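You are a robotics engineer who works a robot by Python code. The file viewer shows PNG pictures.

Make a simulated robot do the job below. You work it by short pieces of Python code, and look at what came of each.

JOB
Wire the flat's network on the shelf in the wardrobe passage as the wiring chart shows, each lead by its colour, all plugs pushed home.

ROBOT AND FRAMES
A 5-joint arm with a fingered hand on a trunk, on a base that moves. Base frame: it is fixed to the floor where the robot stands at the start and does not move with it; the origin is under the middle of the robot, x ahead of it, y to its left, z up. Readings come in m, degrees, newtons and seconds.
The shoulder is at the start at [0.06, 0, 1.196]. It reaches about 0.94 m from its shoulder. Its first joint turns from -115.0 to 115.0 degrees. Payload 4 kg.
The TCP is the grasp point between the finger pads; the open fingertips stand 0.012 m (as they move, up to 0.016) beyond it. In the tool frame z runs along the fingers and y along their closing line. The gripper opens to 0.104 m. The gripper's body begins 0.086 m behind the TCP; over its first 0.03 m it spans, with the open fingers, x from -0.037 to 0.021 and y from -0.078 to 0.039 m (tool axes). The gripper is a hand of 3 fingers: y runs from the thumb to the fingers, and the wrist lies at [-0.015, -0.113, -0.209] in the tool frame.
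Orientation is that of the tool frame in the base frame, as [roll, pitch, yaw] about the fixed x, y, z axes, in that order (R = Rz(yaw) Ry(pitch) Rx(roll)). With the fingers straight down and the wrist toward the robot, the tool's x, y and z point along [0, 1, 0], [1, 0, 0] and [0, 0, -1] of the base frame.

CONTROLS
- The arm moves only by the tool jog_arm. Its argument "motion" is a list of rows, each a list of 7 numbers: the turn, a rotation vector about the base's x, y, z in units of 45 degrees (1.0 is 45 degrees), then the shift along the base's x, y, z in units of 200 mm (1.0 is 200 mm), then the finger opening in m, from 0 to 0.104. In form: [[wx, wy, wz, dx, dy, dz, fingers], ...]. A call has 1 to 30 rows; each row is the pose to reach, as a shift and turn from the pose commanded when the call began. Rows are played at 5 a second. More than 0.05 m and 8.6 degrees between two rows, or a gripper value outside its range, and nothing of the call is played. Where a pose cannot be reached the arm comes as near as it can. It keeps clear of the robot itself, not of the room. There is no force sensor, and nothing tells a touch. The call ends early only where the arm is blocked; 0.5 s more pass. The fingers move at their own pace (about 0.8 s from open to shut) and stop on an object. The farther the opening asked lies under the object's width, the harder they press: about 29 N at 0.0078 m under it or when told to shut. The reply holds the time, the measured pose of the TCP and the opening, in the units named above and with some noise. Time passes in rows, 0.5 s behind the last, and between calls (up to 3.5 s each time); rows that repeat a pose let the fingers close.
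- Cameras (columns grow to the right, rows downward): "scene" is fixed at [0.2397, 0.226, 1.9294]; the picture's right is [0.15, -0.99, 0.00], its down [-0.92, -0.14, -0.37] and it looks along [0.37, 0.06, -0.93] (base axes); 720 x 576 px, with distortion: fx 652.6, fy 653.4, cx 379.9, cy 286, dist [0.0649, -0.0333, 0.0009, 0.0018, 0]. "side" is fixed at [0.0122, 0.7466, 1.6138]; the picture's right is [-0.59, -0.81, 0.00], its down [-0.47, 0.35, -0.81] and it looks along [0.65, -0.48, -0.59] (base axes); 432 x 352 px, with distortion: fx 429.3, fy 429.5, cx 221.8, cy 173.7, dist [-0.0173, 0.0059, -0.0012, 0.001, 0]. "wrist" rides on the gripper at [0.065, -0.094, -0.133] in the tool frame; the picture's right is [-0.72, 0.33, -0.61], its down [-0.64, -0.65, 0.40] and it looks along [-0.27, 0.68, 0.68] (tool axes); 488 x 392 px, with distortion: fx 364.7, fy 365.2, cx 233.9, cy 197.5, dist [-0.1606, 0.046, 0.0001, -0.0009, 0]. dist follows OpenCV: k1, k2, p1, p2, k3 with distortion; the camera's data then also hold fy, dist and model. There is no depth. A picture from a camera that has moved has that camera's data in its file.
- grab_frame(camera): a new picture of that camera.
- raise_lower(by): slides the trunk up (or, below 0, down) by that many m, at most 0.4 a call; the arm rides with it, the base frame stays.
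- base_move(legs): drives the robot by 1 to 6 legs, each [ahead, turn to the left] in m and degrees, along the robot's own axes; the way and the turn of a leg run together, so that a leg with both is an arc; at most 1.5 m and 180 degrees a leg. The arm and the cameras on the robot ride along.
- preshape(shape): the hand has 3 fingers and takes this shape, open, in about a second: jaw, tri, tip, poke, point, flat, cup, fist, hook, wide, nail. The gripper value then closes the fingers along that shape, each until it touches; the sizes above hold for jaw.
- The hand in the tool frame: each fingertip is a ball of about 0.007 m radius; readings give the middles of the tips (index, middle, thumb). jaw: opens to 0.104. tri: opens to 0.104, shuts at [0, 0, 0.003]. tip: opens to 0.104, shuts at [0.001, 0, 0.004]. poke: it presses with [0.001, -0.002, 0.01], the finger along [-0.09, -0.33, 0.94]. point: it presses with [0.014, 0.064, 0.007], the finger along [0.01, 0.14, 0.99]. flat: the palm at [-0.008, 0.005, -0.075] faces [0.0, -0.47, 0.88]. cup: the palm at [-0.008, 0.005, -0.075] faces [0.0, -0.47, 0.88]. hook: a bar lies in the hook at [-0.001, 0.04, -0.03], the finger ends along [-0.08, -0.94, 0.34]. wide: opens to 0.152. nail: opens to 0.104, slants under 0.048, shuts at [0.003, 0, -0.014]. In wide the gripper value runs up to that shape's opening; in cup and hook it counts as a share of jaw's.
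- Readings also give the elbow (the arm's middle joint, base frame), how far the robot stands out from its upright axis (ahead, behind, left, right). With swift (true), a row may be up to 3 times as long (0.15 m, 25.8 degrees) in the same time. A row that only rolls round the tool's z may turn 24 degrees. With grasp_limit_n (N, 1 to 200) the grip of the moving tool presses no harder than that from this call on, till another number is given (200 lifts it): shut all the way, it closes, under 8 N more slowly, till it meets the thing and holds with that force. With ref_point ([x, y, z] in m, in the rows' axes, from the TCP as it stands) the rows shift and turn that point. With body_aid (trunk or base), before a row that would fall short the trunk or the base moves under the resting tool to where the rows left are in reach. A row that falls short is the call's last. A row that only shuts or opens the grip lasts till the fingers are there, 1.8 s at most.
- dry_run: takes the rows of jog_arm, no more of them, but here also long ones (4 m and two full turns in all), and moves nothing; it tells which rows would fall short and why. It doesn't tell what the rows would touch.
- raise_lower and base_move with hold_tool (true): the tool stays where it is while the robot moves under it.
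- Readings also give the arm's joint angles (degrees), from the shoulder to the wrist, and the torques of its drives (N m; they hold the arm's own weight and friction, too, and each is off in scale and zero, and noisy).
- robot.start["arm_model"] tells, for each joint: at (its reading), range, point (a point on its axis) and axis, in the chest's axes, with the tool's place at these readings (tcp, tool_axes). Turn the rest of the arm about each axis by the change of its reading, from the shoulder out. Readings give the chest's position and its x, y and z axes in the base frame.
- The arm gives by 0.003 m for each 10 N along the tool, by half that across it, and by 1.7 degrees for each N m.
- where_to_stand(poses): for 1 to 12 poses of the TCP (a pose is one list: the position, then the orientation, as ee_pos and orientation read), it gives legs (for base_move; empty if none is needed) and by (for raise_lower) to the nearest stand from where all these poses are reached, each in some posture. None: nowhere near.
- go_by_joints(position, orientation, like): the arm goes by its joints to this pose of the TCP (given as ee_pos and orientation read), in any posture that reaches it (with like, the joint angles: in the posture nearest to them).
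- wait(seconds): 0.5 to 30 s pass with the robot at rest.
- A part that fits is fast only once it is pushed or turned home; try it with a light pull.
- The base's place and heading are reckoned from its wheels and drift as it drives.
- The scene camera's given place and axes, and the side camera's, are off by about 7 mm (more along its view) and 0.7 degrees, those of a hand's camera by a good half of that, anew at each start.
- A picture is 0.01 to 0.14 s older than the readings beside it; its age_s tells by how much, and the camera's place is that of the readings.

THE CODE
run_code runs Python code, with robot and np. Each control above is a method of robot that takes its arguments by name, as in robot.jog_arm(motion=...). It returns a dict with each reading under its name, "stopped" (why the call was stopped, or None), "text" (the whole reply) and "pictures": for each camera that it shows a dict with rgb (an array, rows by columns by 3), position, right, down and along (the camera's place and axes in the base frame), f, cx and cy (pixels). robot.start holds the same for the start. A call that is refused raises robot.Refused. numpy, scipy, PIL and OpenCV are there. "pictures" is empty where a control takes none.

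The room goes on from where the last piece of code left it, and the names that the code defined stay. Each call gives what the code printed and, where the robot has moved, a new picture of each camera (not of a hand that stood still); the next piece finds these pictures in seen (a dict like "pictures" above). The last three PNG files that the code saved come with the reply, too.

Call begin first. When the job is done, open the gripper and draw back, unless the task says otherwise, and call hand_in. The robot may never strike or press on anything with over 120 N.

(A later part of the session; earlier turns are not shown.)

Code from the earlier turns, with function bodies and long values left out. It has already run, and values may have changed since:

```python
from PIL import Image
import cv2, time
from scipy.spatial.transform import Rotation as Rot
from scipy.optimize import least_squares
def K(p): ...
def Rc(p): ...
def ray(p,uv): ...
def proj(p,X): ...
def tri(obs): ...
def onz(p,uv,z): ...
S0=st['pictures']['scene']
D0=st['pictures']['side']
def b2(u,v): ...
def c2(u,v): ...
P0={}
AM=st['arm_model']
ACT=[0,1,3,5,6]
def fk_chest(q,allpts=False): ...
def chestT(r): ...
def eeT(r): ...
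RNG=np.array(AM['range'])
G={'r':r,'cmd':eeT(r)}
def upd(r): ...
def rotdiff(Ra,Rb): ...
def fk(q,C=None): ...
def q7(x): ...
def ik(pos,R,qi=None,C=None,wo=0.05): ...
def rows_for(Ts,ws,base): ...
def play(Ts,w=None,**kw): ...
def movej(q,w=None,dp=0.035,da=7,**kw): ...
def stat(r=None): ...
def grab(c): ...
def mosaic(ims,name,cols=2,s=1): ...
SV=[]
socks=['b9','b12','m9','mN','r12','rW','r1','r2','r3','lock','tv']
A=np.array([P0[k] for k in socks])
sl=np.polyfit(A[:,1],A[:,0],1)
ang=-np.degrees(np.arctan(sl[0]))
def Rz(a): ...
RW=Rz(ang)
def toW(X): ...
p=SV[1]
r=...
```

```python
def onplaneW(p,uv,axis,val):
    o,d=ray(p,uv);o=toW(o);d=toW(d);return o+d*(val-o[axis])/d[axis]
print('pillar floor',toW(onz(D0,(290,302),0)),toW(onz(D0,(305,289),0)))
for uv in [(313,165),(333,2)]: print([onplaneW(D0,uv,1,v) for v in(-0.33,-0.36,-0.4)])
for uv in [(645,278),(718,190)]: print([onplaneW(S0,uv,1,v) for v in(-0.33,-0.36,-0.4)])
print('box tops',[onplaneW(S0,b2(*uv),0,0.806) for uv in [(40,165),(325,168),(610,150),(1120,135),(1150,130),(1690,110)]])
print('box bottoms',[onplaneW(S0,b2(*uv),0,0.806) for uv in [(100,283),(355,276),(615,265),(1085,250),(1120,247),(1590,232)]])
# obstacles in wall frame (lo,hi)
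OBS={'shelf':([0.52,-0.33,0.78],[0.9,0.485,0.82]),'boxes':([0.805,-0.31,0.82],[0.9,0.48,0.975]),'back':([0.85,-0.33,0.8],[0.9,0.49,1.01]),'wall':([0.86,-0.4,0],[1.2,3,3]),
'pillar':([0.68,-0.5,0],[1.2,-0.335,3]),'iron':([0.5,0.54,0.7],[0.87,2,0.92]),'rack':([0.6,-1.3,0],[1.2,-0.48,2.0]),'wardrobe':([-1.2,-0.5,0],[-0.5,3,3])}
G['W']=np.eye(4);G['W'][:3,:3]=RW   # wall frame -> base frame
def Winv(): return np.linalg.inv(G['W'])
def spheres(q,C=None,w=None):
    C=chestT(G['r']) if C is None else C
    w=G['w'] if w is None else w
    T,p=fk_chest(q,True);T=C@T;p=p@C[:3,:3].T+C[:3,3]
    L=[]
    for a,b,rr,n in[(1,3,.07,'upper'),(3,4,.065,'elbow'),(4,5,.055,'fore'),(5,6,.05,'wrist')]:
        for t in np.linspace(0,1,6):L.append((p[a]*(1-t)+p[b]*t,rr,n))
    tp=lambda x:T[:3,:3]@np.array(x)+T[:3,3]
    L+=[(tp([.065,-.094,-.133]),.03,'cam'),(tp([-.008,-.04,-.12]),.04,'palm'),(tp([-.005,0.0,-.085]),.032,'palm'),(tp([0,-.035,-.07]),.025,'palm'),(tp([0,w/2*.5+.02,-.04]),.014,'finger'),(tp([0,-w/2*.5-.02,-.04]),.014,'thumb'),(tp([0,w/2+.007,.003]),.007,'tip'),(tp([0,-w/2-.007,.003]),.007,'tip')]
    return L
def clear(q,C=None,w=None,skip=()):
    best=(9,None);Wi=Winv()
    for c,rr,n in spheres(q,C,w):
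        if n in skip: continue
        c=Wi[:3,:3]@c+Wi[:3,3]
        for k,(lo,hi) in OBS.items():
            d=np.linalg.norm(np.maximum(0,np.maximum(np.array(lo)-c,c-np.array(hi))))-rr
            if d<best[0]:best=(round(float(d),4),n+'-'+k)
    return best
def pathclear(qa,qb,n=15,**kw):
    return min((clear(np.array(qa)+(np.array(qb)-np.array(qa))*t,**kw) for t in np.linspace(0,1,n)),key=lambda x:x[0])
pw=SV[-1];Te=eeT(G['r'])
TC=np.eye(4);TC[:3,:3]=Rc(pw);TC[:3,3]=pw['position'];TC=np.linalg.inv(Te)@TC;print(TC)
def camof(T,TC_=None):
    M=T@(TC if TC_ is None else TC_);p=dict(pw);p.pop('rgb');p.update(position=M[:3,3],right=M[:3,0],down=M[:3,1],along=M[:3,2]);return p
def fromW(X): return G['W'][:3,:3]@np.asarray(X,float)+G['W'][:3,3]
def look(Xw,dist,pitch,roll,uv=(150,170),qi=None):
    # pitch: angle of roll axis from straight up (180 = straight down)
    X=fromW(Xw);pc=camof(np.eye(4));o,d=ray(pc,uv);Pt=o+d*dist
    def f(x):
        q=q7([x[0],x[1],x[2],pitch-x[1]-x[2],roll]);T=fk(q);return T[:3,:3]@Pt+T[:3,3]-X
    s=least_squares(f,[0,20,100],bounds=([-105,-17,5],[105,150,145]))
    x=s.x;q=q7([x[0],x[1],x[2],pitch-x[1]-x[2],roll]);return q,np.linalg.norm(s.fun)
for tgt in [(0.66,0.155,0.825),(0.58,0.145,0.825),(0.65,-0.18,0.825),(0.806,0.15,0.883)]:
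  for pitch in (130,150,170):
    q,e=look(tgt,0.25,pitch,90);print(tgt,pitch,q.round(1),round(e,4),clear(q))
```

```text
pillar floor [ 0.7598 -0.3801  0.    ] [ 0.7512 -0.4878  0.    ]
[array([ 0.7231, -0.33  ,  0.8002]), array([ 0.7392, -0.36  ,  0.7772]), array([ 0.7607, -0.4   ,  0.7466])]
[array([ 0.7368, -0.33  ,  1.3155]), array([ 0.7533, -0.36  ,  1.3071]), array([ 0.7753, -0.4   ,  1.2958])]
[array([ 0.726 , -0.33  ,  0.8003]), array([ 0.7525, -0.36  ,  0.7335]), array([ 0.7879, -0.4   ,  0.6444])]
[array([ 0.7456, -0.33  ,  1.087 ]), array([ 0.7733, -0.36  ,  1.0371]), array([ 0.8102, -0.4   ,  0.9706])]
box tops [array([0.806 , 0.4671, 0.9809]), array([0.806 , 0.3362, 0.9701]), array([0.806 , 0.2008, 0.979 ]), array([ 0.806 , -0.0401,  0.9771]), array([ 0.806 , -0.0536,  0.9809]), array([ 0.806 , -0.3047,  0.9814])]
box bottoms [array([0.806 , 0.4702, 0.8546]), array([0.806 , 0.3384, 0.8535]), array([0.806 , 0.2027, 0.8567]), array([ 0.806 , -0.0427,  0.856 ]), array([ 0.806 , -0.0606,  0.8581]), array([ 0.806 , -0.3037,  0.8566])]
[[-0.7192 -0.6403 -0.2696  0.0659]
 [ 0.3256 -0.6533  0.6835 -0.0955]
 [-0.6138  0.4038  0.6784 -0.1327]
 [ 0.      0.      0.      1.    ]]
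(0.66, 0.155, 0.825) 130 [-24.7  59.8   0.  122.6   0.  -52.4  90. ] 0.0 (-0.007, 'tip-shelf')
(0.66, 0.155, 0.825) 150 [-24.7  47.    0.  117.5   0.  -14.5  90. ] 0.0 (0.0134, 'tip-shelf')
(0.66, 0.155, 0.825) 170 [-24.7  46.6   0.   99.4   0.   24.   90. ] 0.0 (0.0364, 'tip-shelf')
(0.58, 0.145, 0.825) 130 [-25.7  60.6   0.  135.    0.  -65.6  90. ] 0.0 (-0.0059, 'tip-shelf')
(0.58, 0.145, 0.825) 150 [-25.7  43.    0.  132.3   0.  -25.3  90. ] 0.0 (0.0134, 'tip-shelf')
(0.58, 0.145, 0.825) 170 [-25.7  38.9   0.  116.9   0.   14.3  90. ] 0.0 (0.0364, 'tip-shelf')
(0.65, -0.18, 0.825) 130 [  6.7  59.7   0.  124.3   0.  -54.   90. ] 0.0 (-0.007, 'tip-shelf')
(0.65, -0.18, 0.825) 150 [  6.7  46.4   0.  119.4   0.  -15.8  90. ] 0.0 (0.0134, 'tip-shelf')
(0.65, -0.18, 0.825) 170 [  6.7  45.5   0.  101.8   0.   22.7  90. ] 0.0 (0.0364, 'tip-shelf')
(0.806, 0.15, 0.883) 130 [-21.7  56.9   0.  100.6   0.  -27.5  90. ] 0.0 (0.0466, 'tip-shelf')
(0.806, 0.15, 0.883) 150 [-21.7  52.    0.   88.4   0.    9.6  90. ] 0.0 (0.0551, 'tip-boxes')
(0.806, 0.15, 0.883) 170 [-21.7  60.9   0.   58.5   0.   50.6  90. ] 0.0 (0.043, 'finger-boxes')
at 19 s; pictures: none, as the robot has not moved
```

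```python
OBS['pillar']=([0.72,-0.5,0],[1.2,-0.335,3]);OBS['boxes']=([0.805,-0.31,0.82],[0.9,0.48,0.985])
FR=[]
def shot(tag='',n=1):
    rs=[robot.grab_frame(camera='wrist') for i in range(n)]
    p=dict(rs[-1]['pictures']['wrist'])
    if n>1:
        p['rgb']=np.mean([x['pictures']['wrist']['rgb'].astype(float) for x in rs],0).round().astype(np.uint8)
        for k in('position','right','down','along'):p[k]=np.mean([x['pictures']['wrist'][k] for x in rs],0)
    p['tag']=tag;p['rs']=[{k:v for k,v in x.items() if k not in('pictures',)} for x in rs];FR.append(p);return p
def safej(q,minc=0.015,**kw):
    c=pathclear(G['r']['joint angles'],q)
    if c[0]<minc: raise Exception('path not clear %s'%(c,))
    return movej(q,**kw)
safej([10,0,0,115,0,40,90])
ims=[]
for tgt in [(0.73,-0.045,0.825),(0.64,-0.18,0.825),(0.58,0.145,0.825),(0.68,0.16,0.825)]:
    q,e=look(tgt,0.255,170,90,uv=(170,180));safej(q);robot.wait(seconds=0.5);p=shot('plugs');ims.append(p['rgb']);stat()
print(p['rs'][0].keys())
mosaic(ims,'a.png',2,1.8)
```

```text
t 26.7 pos [0.6723, 0.1072, 0.9085] ori [-143.1, -9.9, 6.9] w 0.1035 q [-6.7, 53.3, 0.0, 83.3, 0.0, 33.5, 89.9] err mm [1.6 0.9 1.9] deg [-0.12  0.08  0.07] chest [0.0, -0.0022, 1.1969]
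t 29.3 pos [0.6136, -0.0301, 0.9054] ori [-143.1, -10.4, -6.6] w 0.1035 q [6.9, 45.2, 0.0, 100.9, 0.0, 23.6, 89.6] err mm [ 1.3  0.8 -1.2] deg [-0.16 -0.38  0.01] chest [0.0002, -0.0022, 1.1968]
t 32.2 pos [0.4866, 0.2457, 0.9062] ori [-143.0, -10.1, 26.0] w 0.1035 q [-25.8, 39.1, 0.0, 114.5, 0.0, 16.2, 89.9] err mm [ 0.2 -0.2 -0.4] deg [ 0.03 -0.1  -0.1 ] chest [0.0, -0.0017, 1.1968]
t 34.0 pos [0.5829, 0.2802, 0.9071] ori [-143.1, -9.8, 25.0] w 0.1035 q [-24.8, 49.8, 0.0, 90.7, 0.0, 29.6, 89.8] err mm [ 1.2 -0.3  0.5] deg [-0.16  0.14 -0.03] chest [0.0001, -0.002, 1.1969]
dict_keys(['stopped', 'text', 'taken'])
at 34 s; pictures: scene, wrist, side, a.png
```

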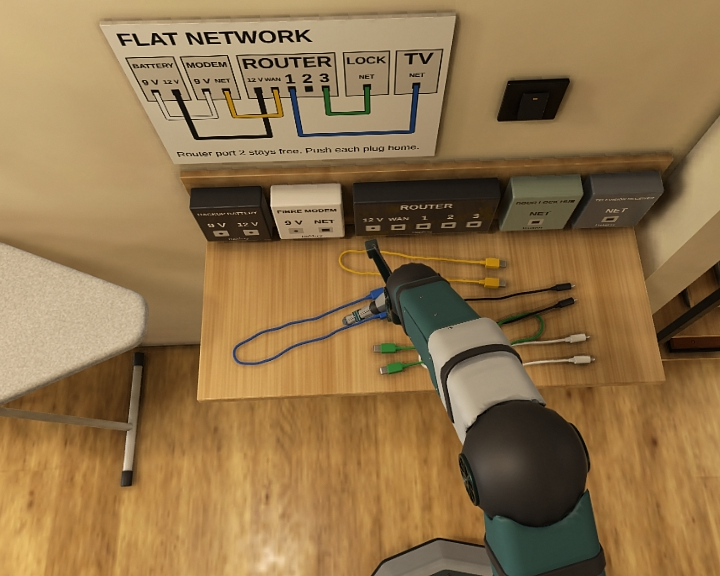

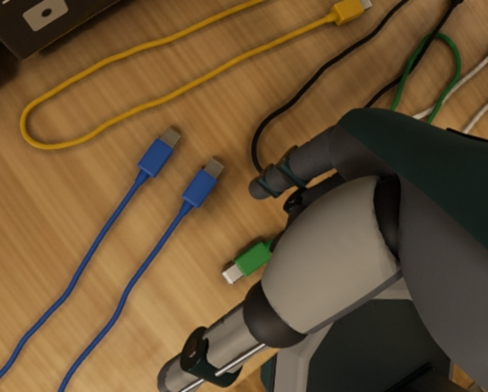

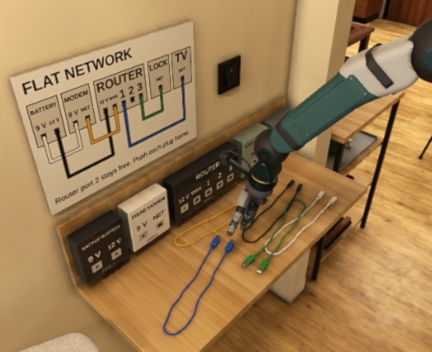

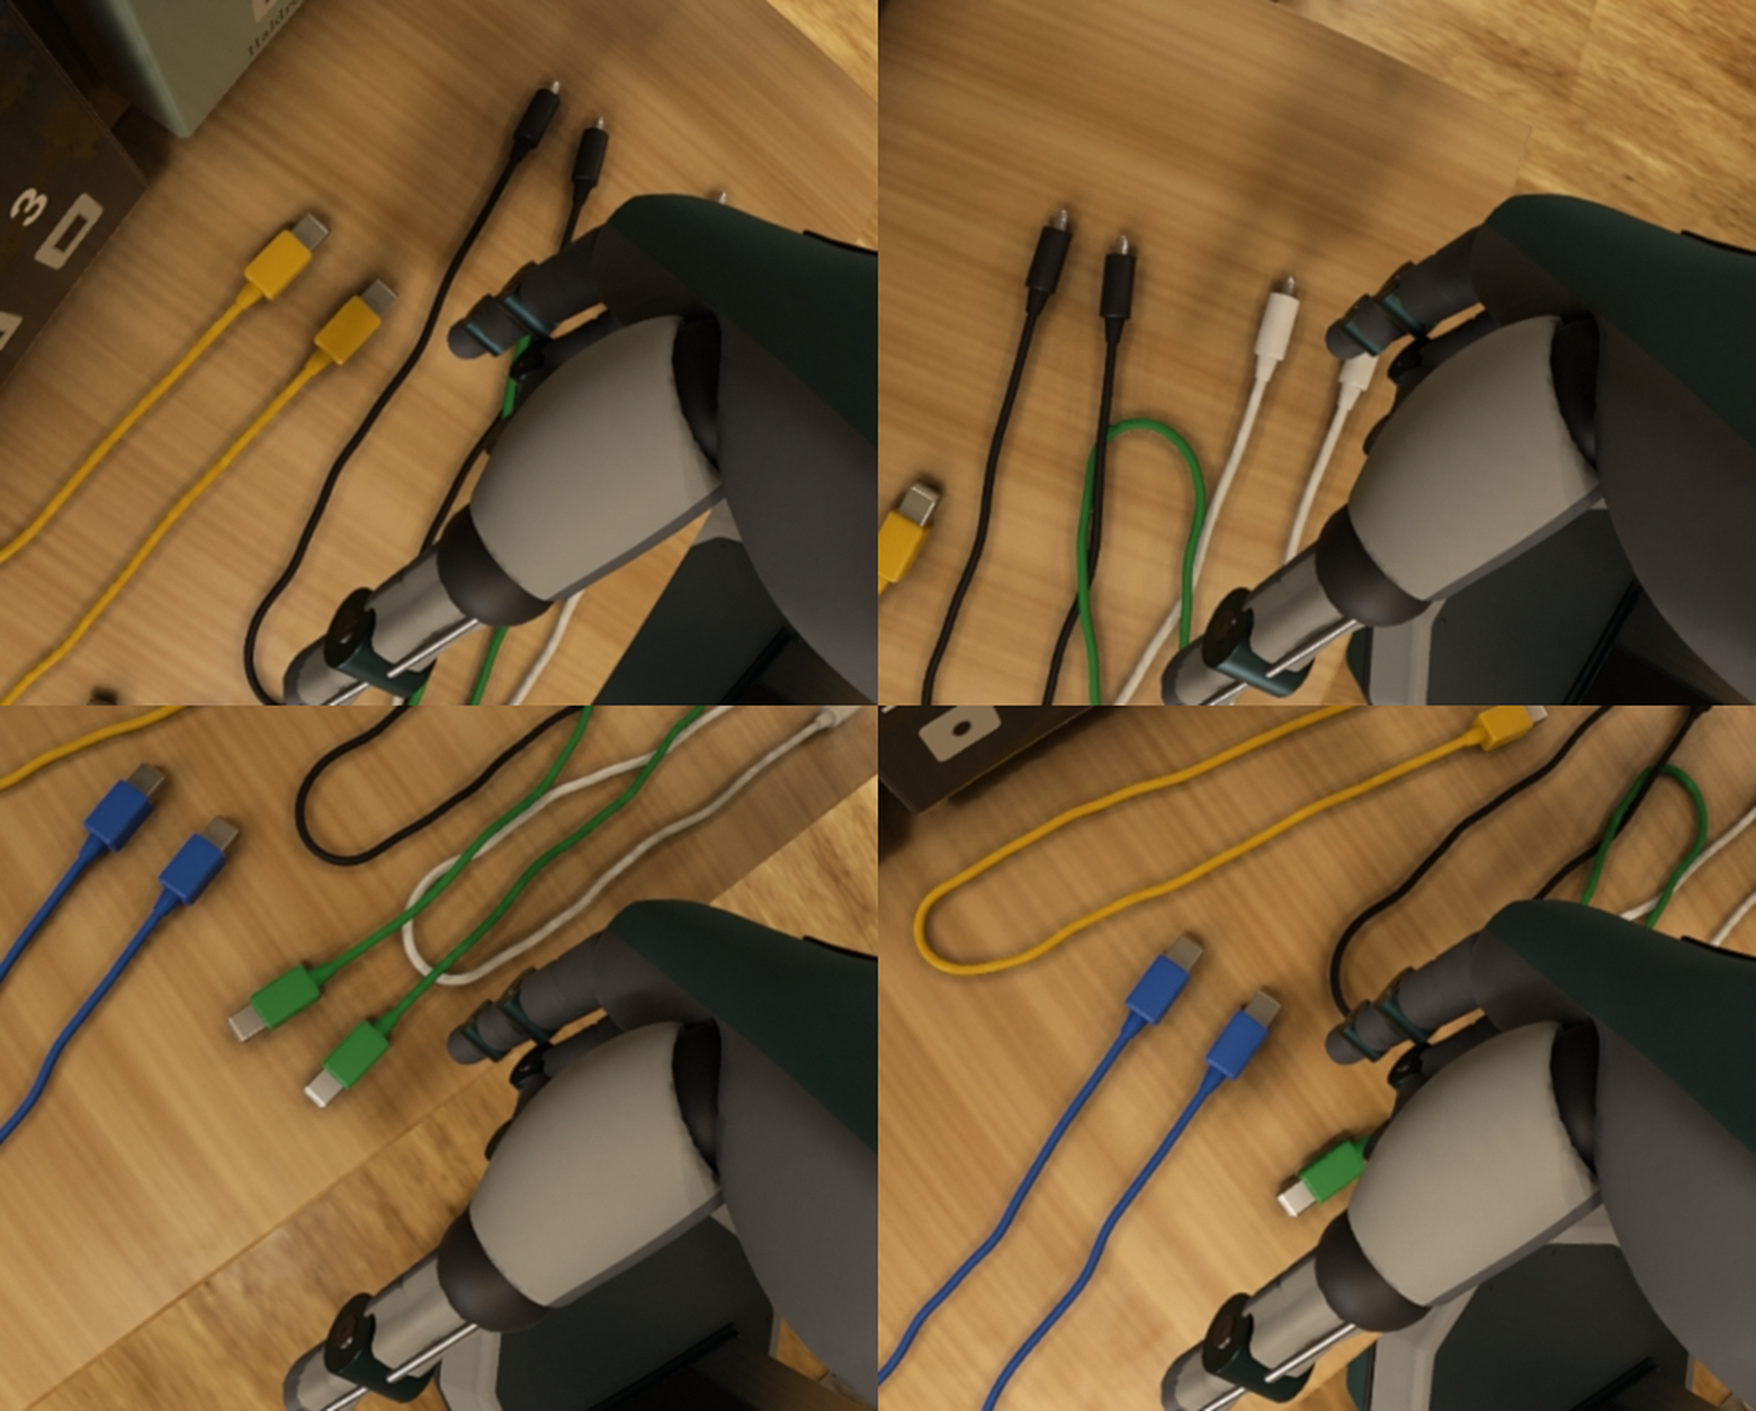

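```python
SOCK0={k:toW(P0[k]) for k in socks}
plan=[((0.806,0.415,0.883),0.24,125,75),((0.806,0.28,0.883),0.24,125,75),((0.806,0.13,0.883),0.24,120,75),((0.806,0.03,0.883),0.24,120,60),((0.806,-0.12,0.883),0.25,125,90),((0.806,-0.24,0.883),0.26,125,90)]
qp=G['r']['joint angles'];Q=[]
for tgt,d,pi,ro in plan:
    q,e=look(tgt,d,pi,ro,uv=(170,180));print(q.round(1),round(e,4),clear(q),pathclear(qp,q));qp=q;Q.append(q)
```

```text
[-38.7  70.    0.   72.    0.  -17.1  75. ] 0.0 (0.0181, 'tip-boxes') (0.0181, 'tip-boxes')
[-30.1  63.3   0.   88.5   0.  -26.8  75. ] 0.0 (0.0258, 'tip-boxes') (0.0169, 'tip-boxes')
[-19.4  62.6   0.   98.7   0.  -41.3  75. ] 0.0 (0.0339, 'tip-boxes') (0.0245, 'tip-boxes')
[-11.   60.8   0.  101.2   0.  -42.   60. ] 0.0 (0.0345, 'tip-boxes') (0.0323, 'tip-boxes')
[ -1.5  58.2   0.  102.3   0.  -35.4  90. ] 0.0 (0.0515, 'tip-shelf') (0.0345, 'tip-boxes')
[  7.2  58.6   0.   98.7   0.  -32.3  90. ] 0.0 (0.0581, 'tip-shelf') (0.0515, 'tip-shelf')
at 34 s; pictures: none, as the robot has not moved
```

```python
def shot(tag='',n=1):
    r=upd(robot.wait(seconds=0.5))
    rs=[robot.grab_frame(camera='wrist') for i in range(n)]
    p=dict(rs[-1]['pictures']['wrist'])
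    if n>1:
        p['rgb']=np.mean([x['pictures']['wrist']['rgb'].astype(float) for x in rs],0).round().astype(np.uint8)
        for k in('position','right','down','along'):p[k]=np.mean([x['pictures']['wrist'][k] for x in rs],0)
    p['tag']=tag;p['r']={k:v for k,v in r.items() if k not in('pictures','text')};p['ee']=eeT(r);p['cmd']=G['cmd'].copy();FR.append(p);return p
CAL=[]
q,e=look((0.68,0.25,0.88),0.28,150,80,uv=(170,180));safej(q)
for tgt,d,pi,ro in plan:
    q,e=look(tgt,d+0.012,pi,ro,uv=(170,180));safej(q);CAL.append(shot('cal',2))
mosaic([p['rgb'] for p in CAL],'a.png',3,1.3)
for p in CAL:
    M=np.eye(4);M[:3,:3]=Rc(p);M[:3,3]=p['position'];M=np.linalg.inv(p['ee'])@M;print(M[:3,3],np.degrees(rotdiff(M[:3,:3],TC[:3,:3])))
```

```text
[ 0.0627 -0.0922 -0.1314] [ 0.0812  0.0622 -0.0342]
[ 0.0644 -0.0922 -0.1339] [-0.0877 -0.022  -0.0418]
[ 0.0645 -0.0943 -0.1324] [ 0.063   0.0506 -0.0428]
[ 0.0665 -0.0953 -0.1328] [-0.0659  0.0408  0.0231]
[ 0.0634 -0.0937 -0.1323] [ 0.0414  0.207  -0.0854]
[ 0.063  -0.0948 -0.132 ] [-0.0717  0.1849 -0.1651]
at 47 s; pictures: scene, wrist, side, a.png
```

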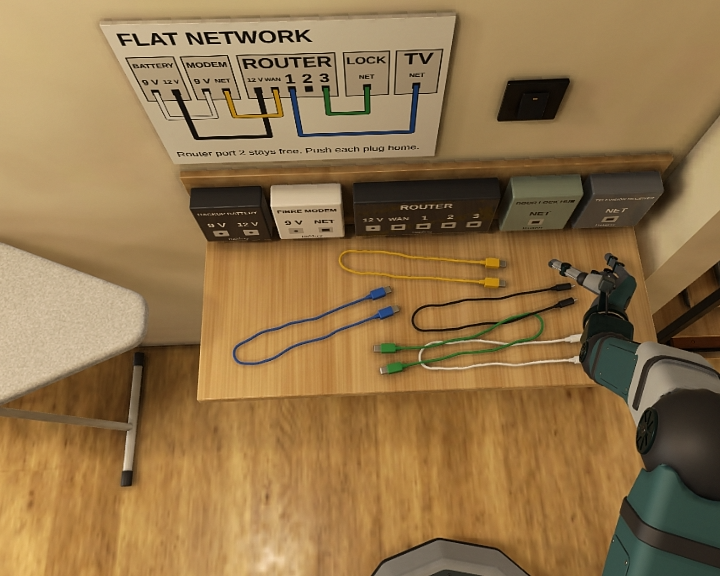

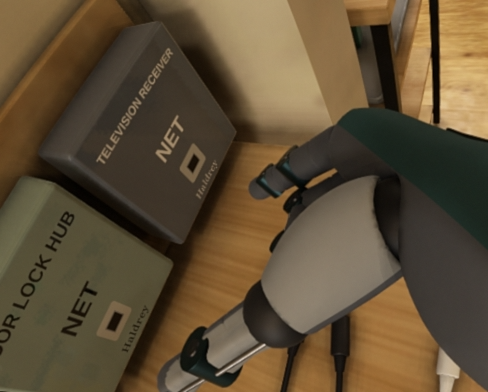

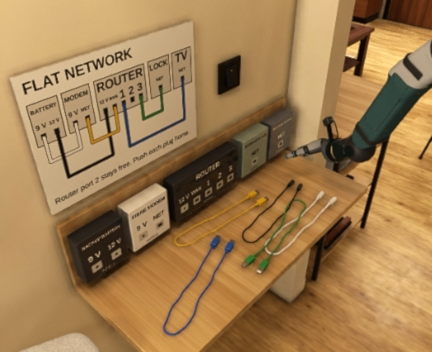

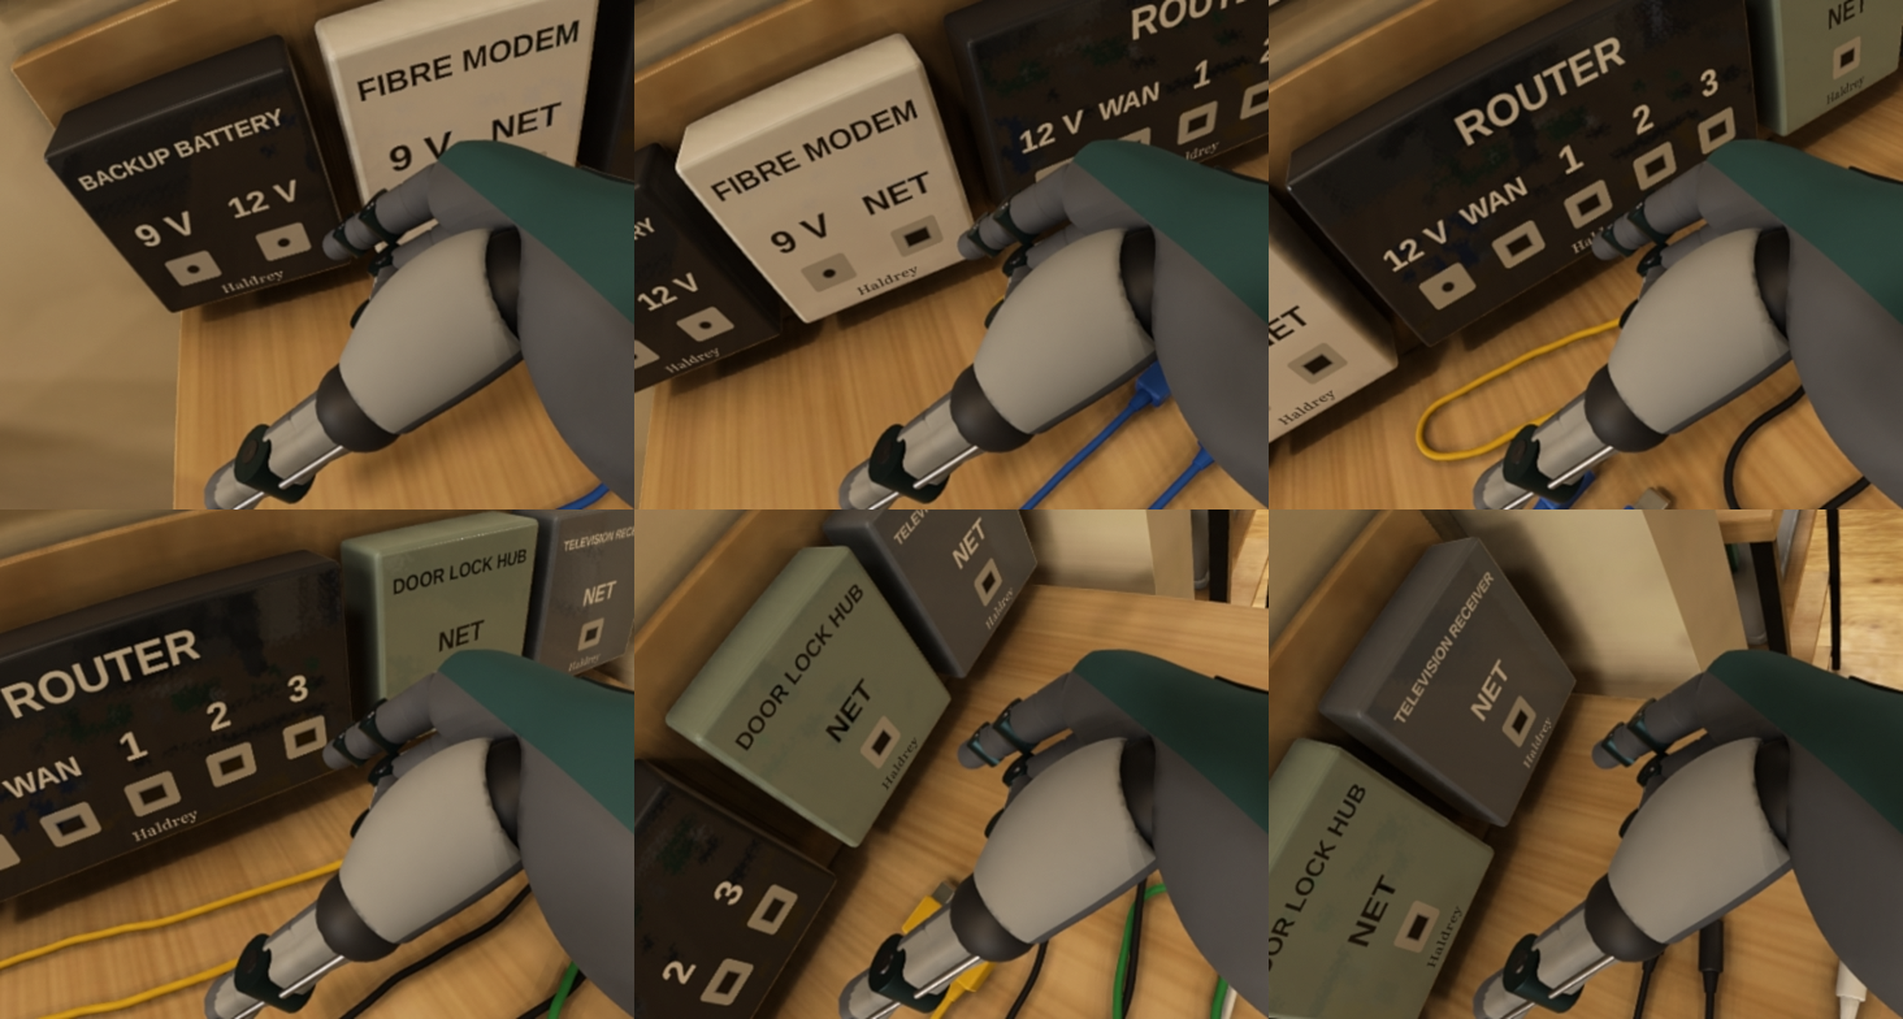

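```python
t0=time.time()
E=[];Cc=[];J=[];Ch=[]
for i in range(8):
    r=upd(robot.wait(seconds=0.5));E.append(r['ee_pos']+r['orientation']);J.append(r['joint angles']);Ch.append(r['chest position']+r['robot x, y, heading']+list(r['elbow']))
    g=robot.grab_frame(camera='wrist');p=g['pictures']['wrist'];Cc.append(np.r_[p['position'],p['along']])
print(np.array(E));print(np.array(J));print(np.array(Ch));print(np.array(Cc));print(g['text'],g['taken'],time.time()-t0)
print(fk(np.mean(J,0))[:3,3],G['cmd'][:3,3])
def rect(p,c,half=(0.03,0.02),res=0.0002,W=None):
    # ortho view of face plane, centre c (wall frame); x right = -v, y down = -z
    W=G['W'] if W is None else W
    nx=int(2*half[0]/res)+1;ny=int(2*half[1]/res)+1
    gx,gy=np.meshgrid((np.arange(nx)-(nx-1)/2)*res,(np.arange(ny)-(ny-1)/2)*res)
    X=np.stack([np.full(gx.shape,c[0]),c[1]-gx,c[2]-gy],-1).reshape(-1,3)@W[:3,:3].T+W[:3,3]
    uv=fproj(p,X).reshape(ny,nx,2).astype(np.float32)
    return cv2.remap(p['rgb'],uv[...,0],uv[...,1],cv2.INTER_CUBIC)
def fproj(p,X):
    Y=(np.atleast_2d(X)-p['position'])@Rc(p);z=np.maximum(Y[:,2],1e-4);x=Y[:,0]/z;y=Y[:,1]/z;r2=np.minimum(x*x+y*y,4);k1,k2,p1,p2,k3=p['dist']
    s=1+k1*r2+k2*r2*r2
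    return np.stack([p['f']*(x*s+2*p1*x*y+p2*(r2+2*x*x))+p['cx'],p['fy']*(y*s+p1*(r2+2*y*y)+2*p2*x*y)+p['cy']],-1)
ims=[rect(CAL[i],SOCK0[k],res=0.00015) for i,k in[(0,'b9'),(0,'b12'),(1,'m9'),(1,'mN'),(2,'r12'),(2,'rW'),(3,'r1'),(3,'r2'),(3,'r3'),(4,'lock'),(5,'tv'),(5,'lock')]]
mosaic(ims,'a.png',4)
```

```text
[[   0.735    -0.0511    0.9147 -142.9     -55.       -7.3   ]
 [   0.735    -0.0511    0.9147 -142.9     -55.       -7.3   ]
 [   0.735    -0.0511    0.9147 -142.9     -55.       -7.3   ]
 [   0.735    -0.0511    0.9147 -142.9     -55.       -7.3   ]
 [   0.735    -0.0511    0.9147 -142.9     -55.       -7.3   ]
 [   0.735    -0.0511    0.9147 -142.9     -55.       -7.3   ]
 [   0.735    -0.0511    0.9147 -142.9     -55.       -7.3   ]
 [   0.735    -0.0511    0.9147 -142.9     -55.       -7.3   ]]
[[  7.2  56.9   0.  100.9   0.  -32.9  90.1]
 [  7.2  56.9   0.  100.9   0.  -32.9  90.1]
 [  7.2  56.9   0.  100.9   0.  -32.9  90.1]
 [  7.2  56.9   0.  100.9   0.  -32.9  90.1]
 [  7.2  56.9   0.  100.9   0.  -32.9  90.1]
 [  7.2  56.9   0.  100.9   0.  -32.9  90.1]
 [  7.2  56.9   0.  100.9   0.  -32.9  90.1]
 [  7.2  56.9   0.  100.9   0.  -32.9  90.1]]
[[ 0.0002 -0.0021  1.1968  0.0019  0.0008  0.2     0.3636 -0.0391  1.3486]
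 [ 0.0002 -0.0021  1.1968  0.0019  0.0008  0.2     0.3636 -0.0391  1.3486]
 [ 0.0002 -0.0021  1.1968  0.0019  0.0008  0.2     0.3636 -0.0391  1.3486]
 [ 0.0002 -0.0021  1.1968  0.0019  0.0008  0.2     0.3636 -0.0391  1.3486]
 [ 0.0002 -0.0021  1.1968  0.0019  0.0008  0.2     0.3636 -0.0391  1.3486]
 [ 0.0002 -0.0021  1.1968  0.0019  0.0008  0.2     0.3636 -0.0391  1.3486]
 [ 0.0002 -0.0021  1.1968  0.0019  0.0008  0.2     0.3636 -0.0391  1.3486]
 [ 0.0002 -0.0021  1.1968  0.0019  0.0008  0.2     0.3636 -0.0391  1.3486]]
[[ 0.6384 -0.0426  1.0595  0.6066 -0.2171 -0.7648]
 [ 0.6384 -0.0426  1.0595  0.6066 -0.2171 -0.7649]
 [ 0.6384 -0.0426  1.0595  0.6065 -0.2171 -0.7649]
 [ 0.6384 -0.0426  1.0595  0.6066 -0.2171 -0.7649]
 [ 0.6384 -0.0426  1.0595  0.6066 -0.2171 -0.7648]
 [ 0.6384 -0.0426  1.0595  0.6066 -0.2171 -0.7648]
 [ 0.6384 -0.0426  1.0595  0.6065 -0.2171 -0.7649]
 [ 0.6384 -0.0426  1.0595  0.6065 -0.2171 -0.7649]]
taken  22.043386697769165
[ 0.7343 -0.0518  0.9144] [ 0.7324 -0.0503  0.9146]
at 51 s; pictures: scene, wrist, side, a.png
```

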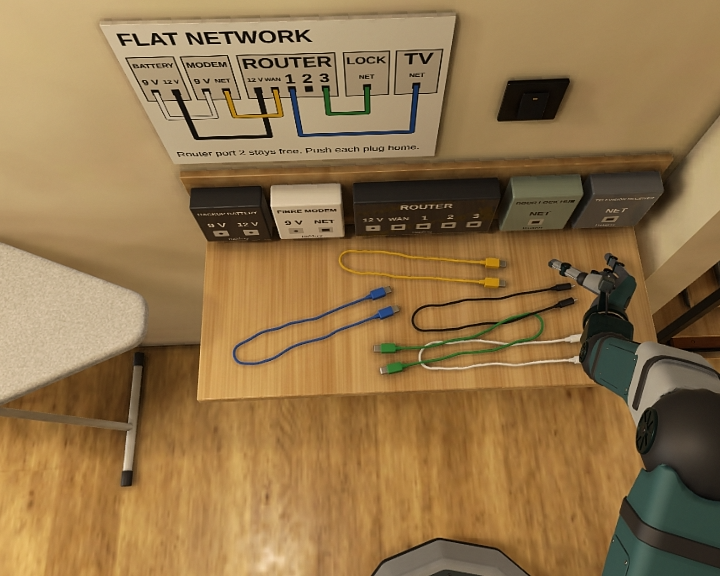

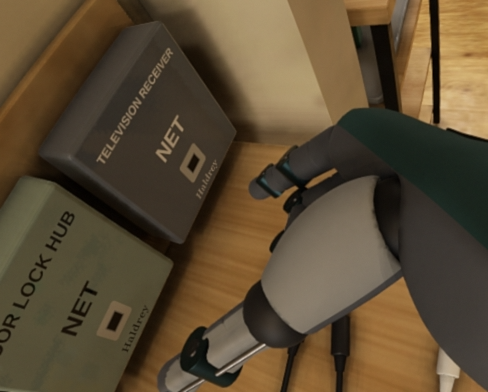

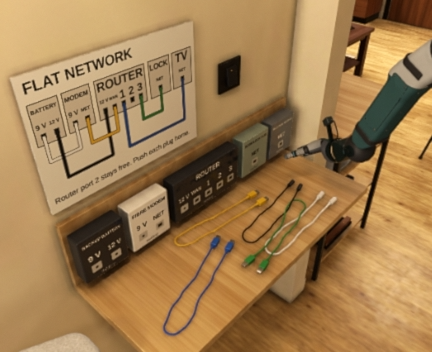

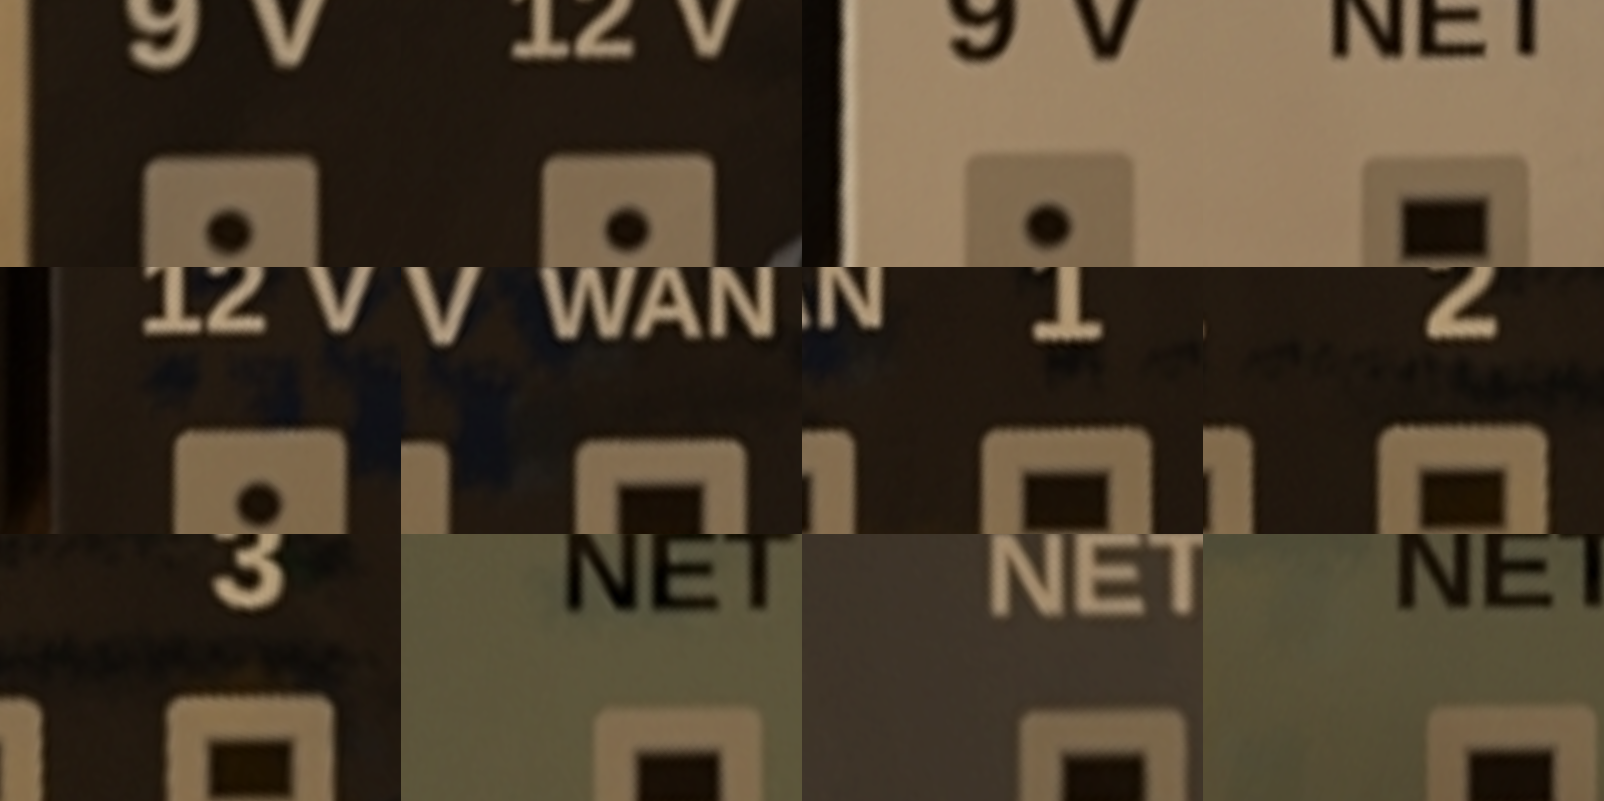

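```python
OBS['shelf']=([0.51,-0.33,0.77],[0.9,0.485,0.815])
plan2=[((0.806,-0.05,0.87),0.28,140,30),((0.806,0.08,0.87),0.28,150,-20),((0.806,0.08,0.87),0.29,150,-80),((0.806,0.12,0.87),0.30,110,-30),((0.806,0.2,0.87),0.28,100,40),((0.806,0.1,0.87),0.28,110,110),((0.806,0.1,0.87),0.29,140,150),((0.806,0.3,0.87),0.34,130,100),((0.806,0.35,0.87),0.3,150,40),((0.806,0.05,0.87),0.4,135,60)]
qp=G['r']['joint angles'];Q=[]
for tgt,d,pi,ro in plan2:
    q,e=look(tgt,d,pi,ro,uv=(160,150));print(q.round(1),round(e,4),clear(q),pathclear(qp,q));qp=q;Q.append(q)
```

```text
[ -3.3  47.6   0.  100.5   0.   -8.1  30. ] 0.0 (0.0617, 'tip-boxes') (0.0569, 'tip-boxes')
[-13.   52.9   0.   74.5   0.   22.6 -20. ] 0.0 (0.0029, 'tip-boxes') (0.0029, 'tip-boxes')
[-17.1  56.5   0.   62.    0.   31.5 -80. ] 0.0 (-0.007, 'tip-boxes') (-0.007, 'tip-boxes')
[-16.4  54.4   0.  111.4   0.  -55.8 -30. ] 0.0 (0.0626, 'tip-shelf') (-0.007, 'tip-boxes')
[-22.7  77.4   0.   95.1   0.  -72.5  40. ] 0.0 (-0.007, 'tip-shelf') (-0.007, 'tip-shelf')
[-21.2  70.3   0.  104.2   0.  -64.4 110. ] 0.0 (0.0217, 'tip-shelf') (-0.007, 'tip-shelf')
[-24.1  46.8   0.  100.8   0.   -7.6 150. ] 0.0 (0.0835, 'tip-boxes') (0.0217, 'tip-shelf')
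[-34.7  48.6   0.  108.2   0.  -26.7 100. ] 0.0 (0.0951, 'tip-shelf') (0.0835, 'tip-boxes')
[-33.1  56.    0.   71.8   0.   22.2  40. ] 0.0 (0.0401, 'finger-boxes') (0.0401, 'finger-boxes')
[-13.9  30.3   0.  127.2   0.  -22.5  60. ] 0.0 (0.1553, 'tip-shelf') (0.0401, 'finger-boxes')
at 51 s; pictures: none, as the robot has not moved
```

```python
HOME=[-12,20,0,120,0,0,60]
for tgt,d,pi,ro in plan2:
    for k in range(12):
        q,e=look(tgt,d+0.015*k,pi,ro,uv=(160,150))
        if clear(q)[0]>0.04 and e<1e-3:break
    else: continue
    if pathclear(G['r']['joint angles'],q)[0]<0.03:
        h=np.array(HOME,float);h[6]=(q[6]+G['r']['joint angles'][6])/2;safej(h)
    safej(q,0.025);CAL.append(shot('cal',1));print(d+0.015*k,q.round(1))
safej(HOME)
mosaic([p['rgb'] for p in CAL[6:]],'a.png',4,1)
```

```text
0.28 [ -3.3  47.6   0.  100.5   0.   -8.1  30. ]
0.34 [-13.   42.8   0.   84.7   0.   22.5 -20. ]
0.365 [-16.6  44.    0.   74.5   0.   31.5 -80. ]
0.3 [-16.4  54.4   0.  111.4   0.  -55.8 -30. ]
0.34 [-21.6  64.9   0.  116.9   0.  -71.9 110. ]
0.29 [-24.   46.8   0.  100.8   0.   -7.6 150. ]
0.34 [-34.7  48.6   0.  108.2   0.  -26.7 100. ]
0.3 [-33.1  56.    0.   71.8   0.   22.2  40. ]
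0.4 [-13.9  30.3   0.  127.2   0.  -22.5  60. ]
at 80 s; pictures: scene, wrist, side, a.png
```

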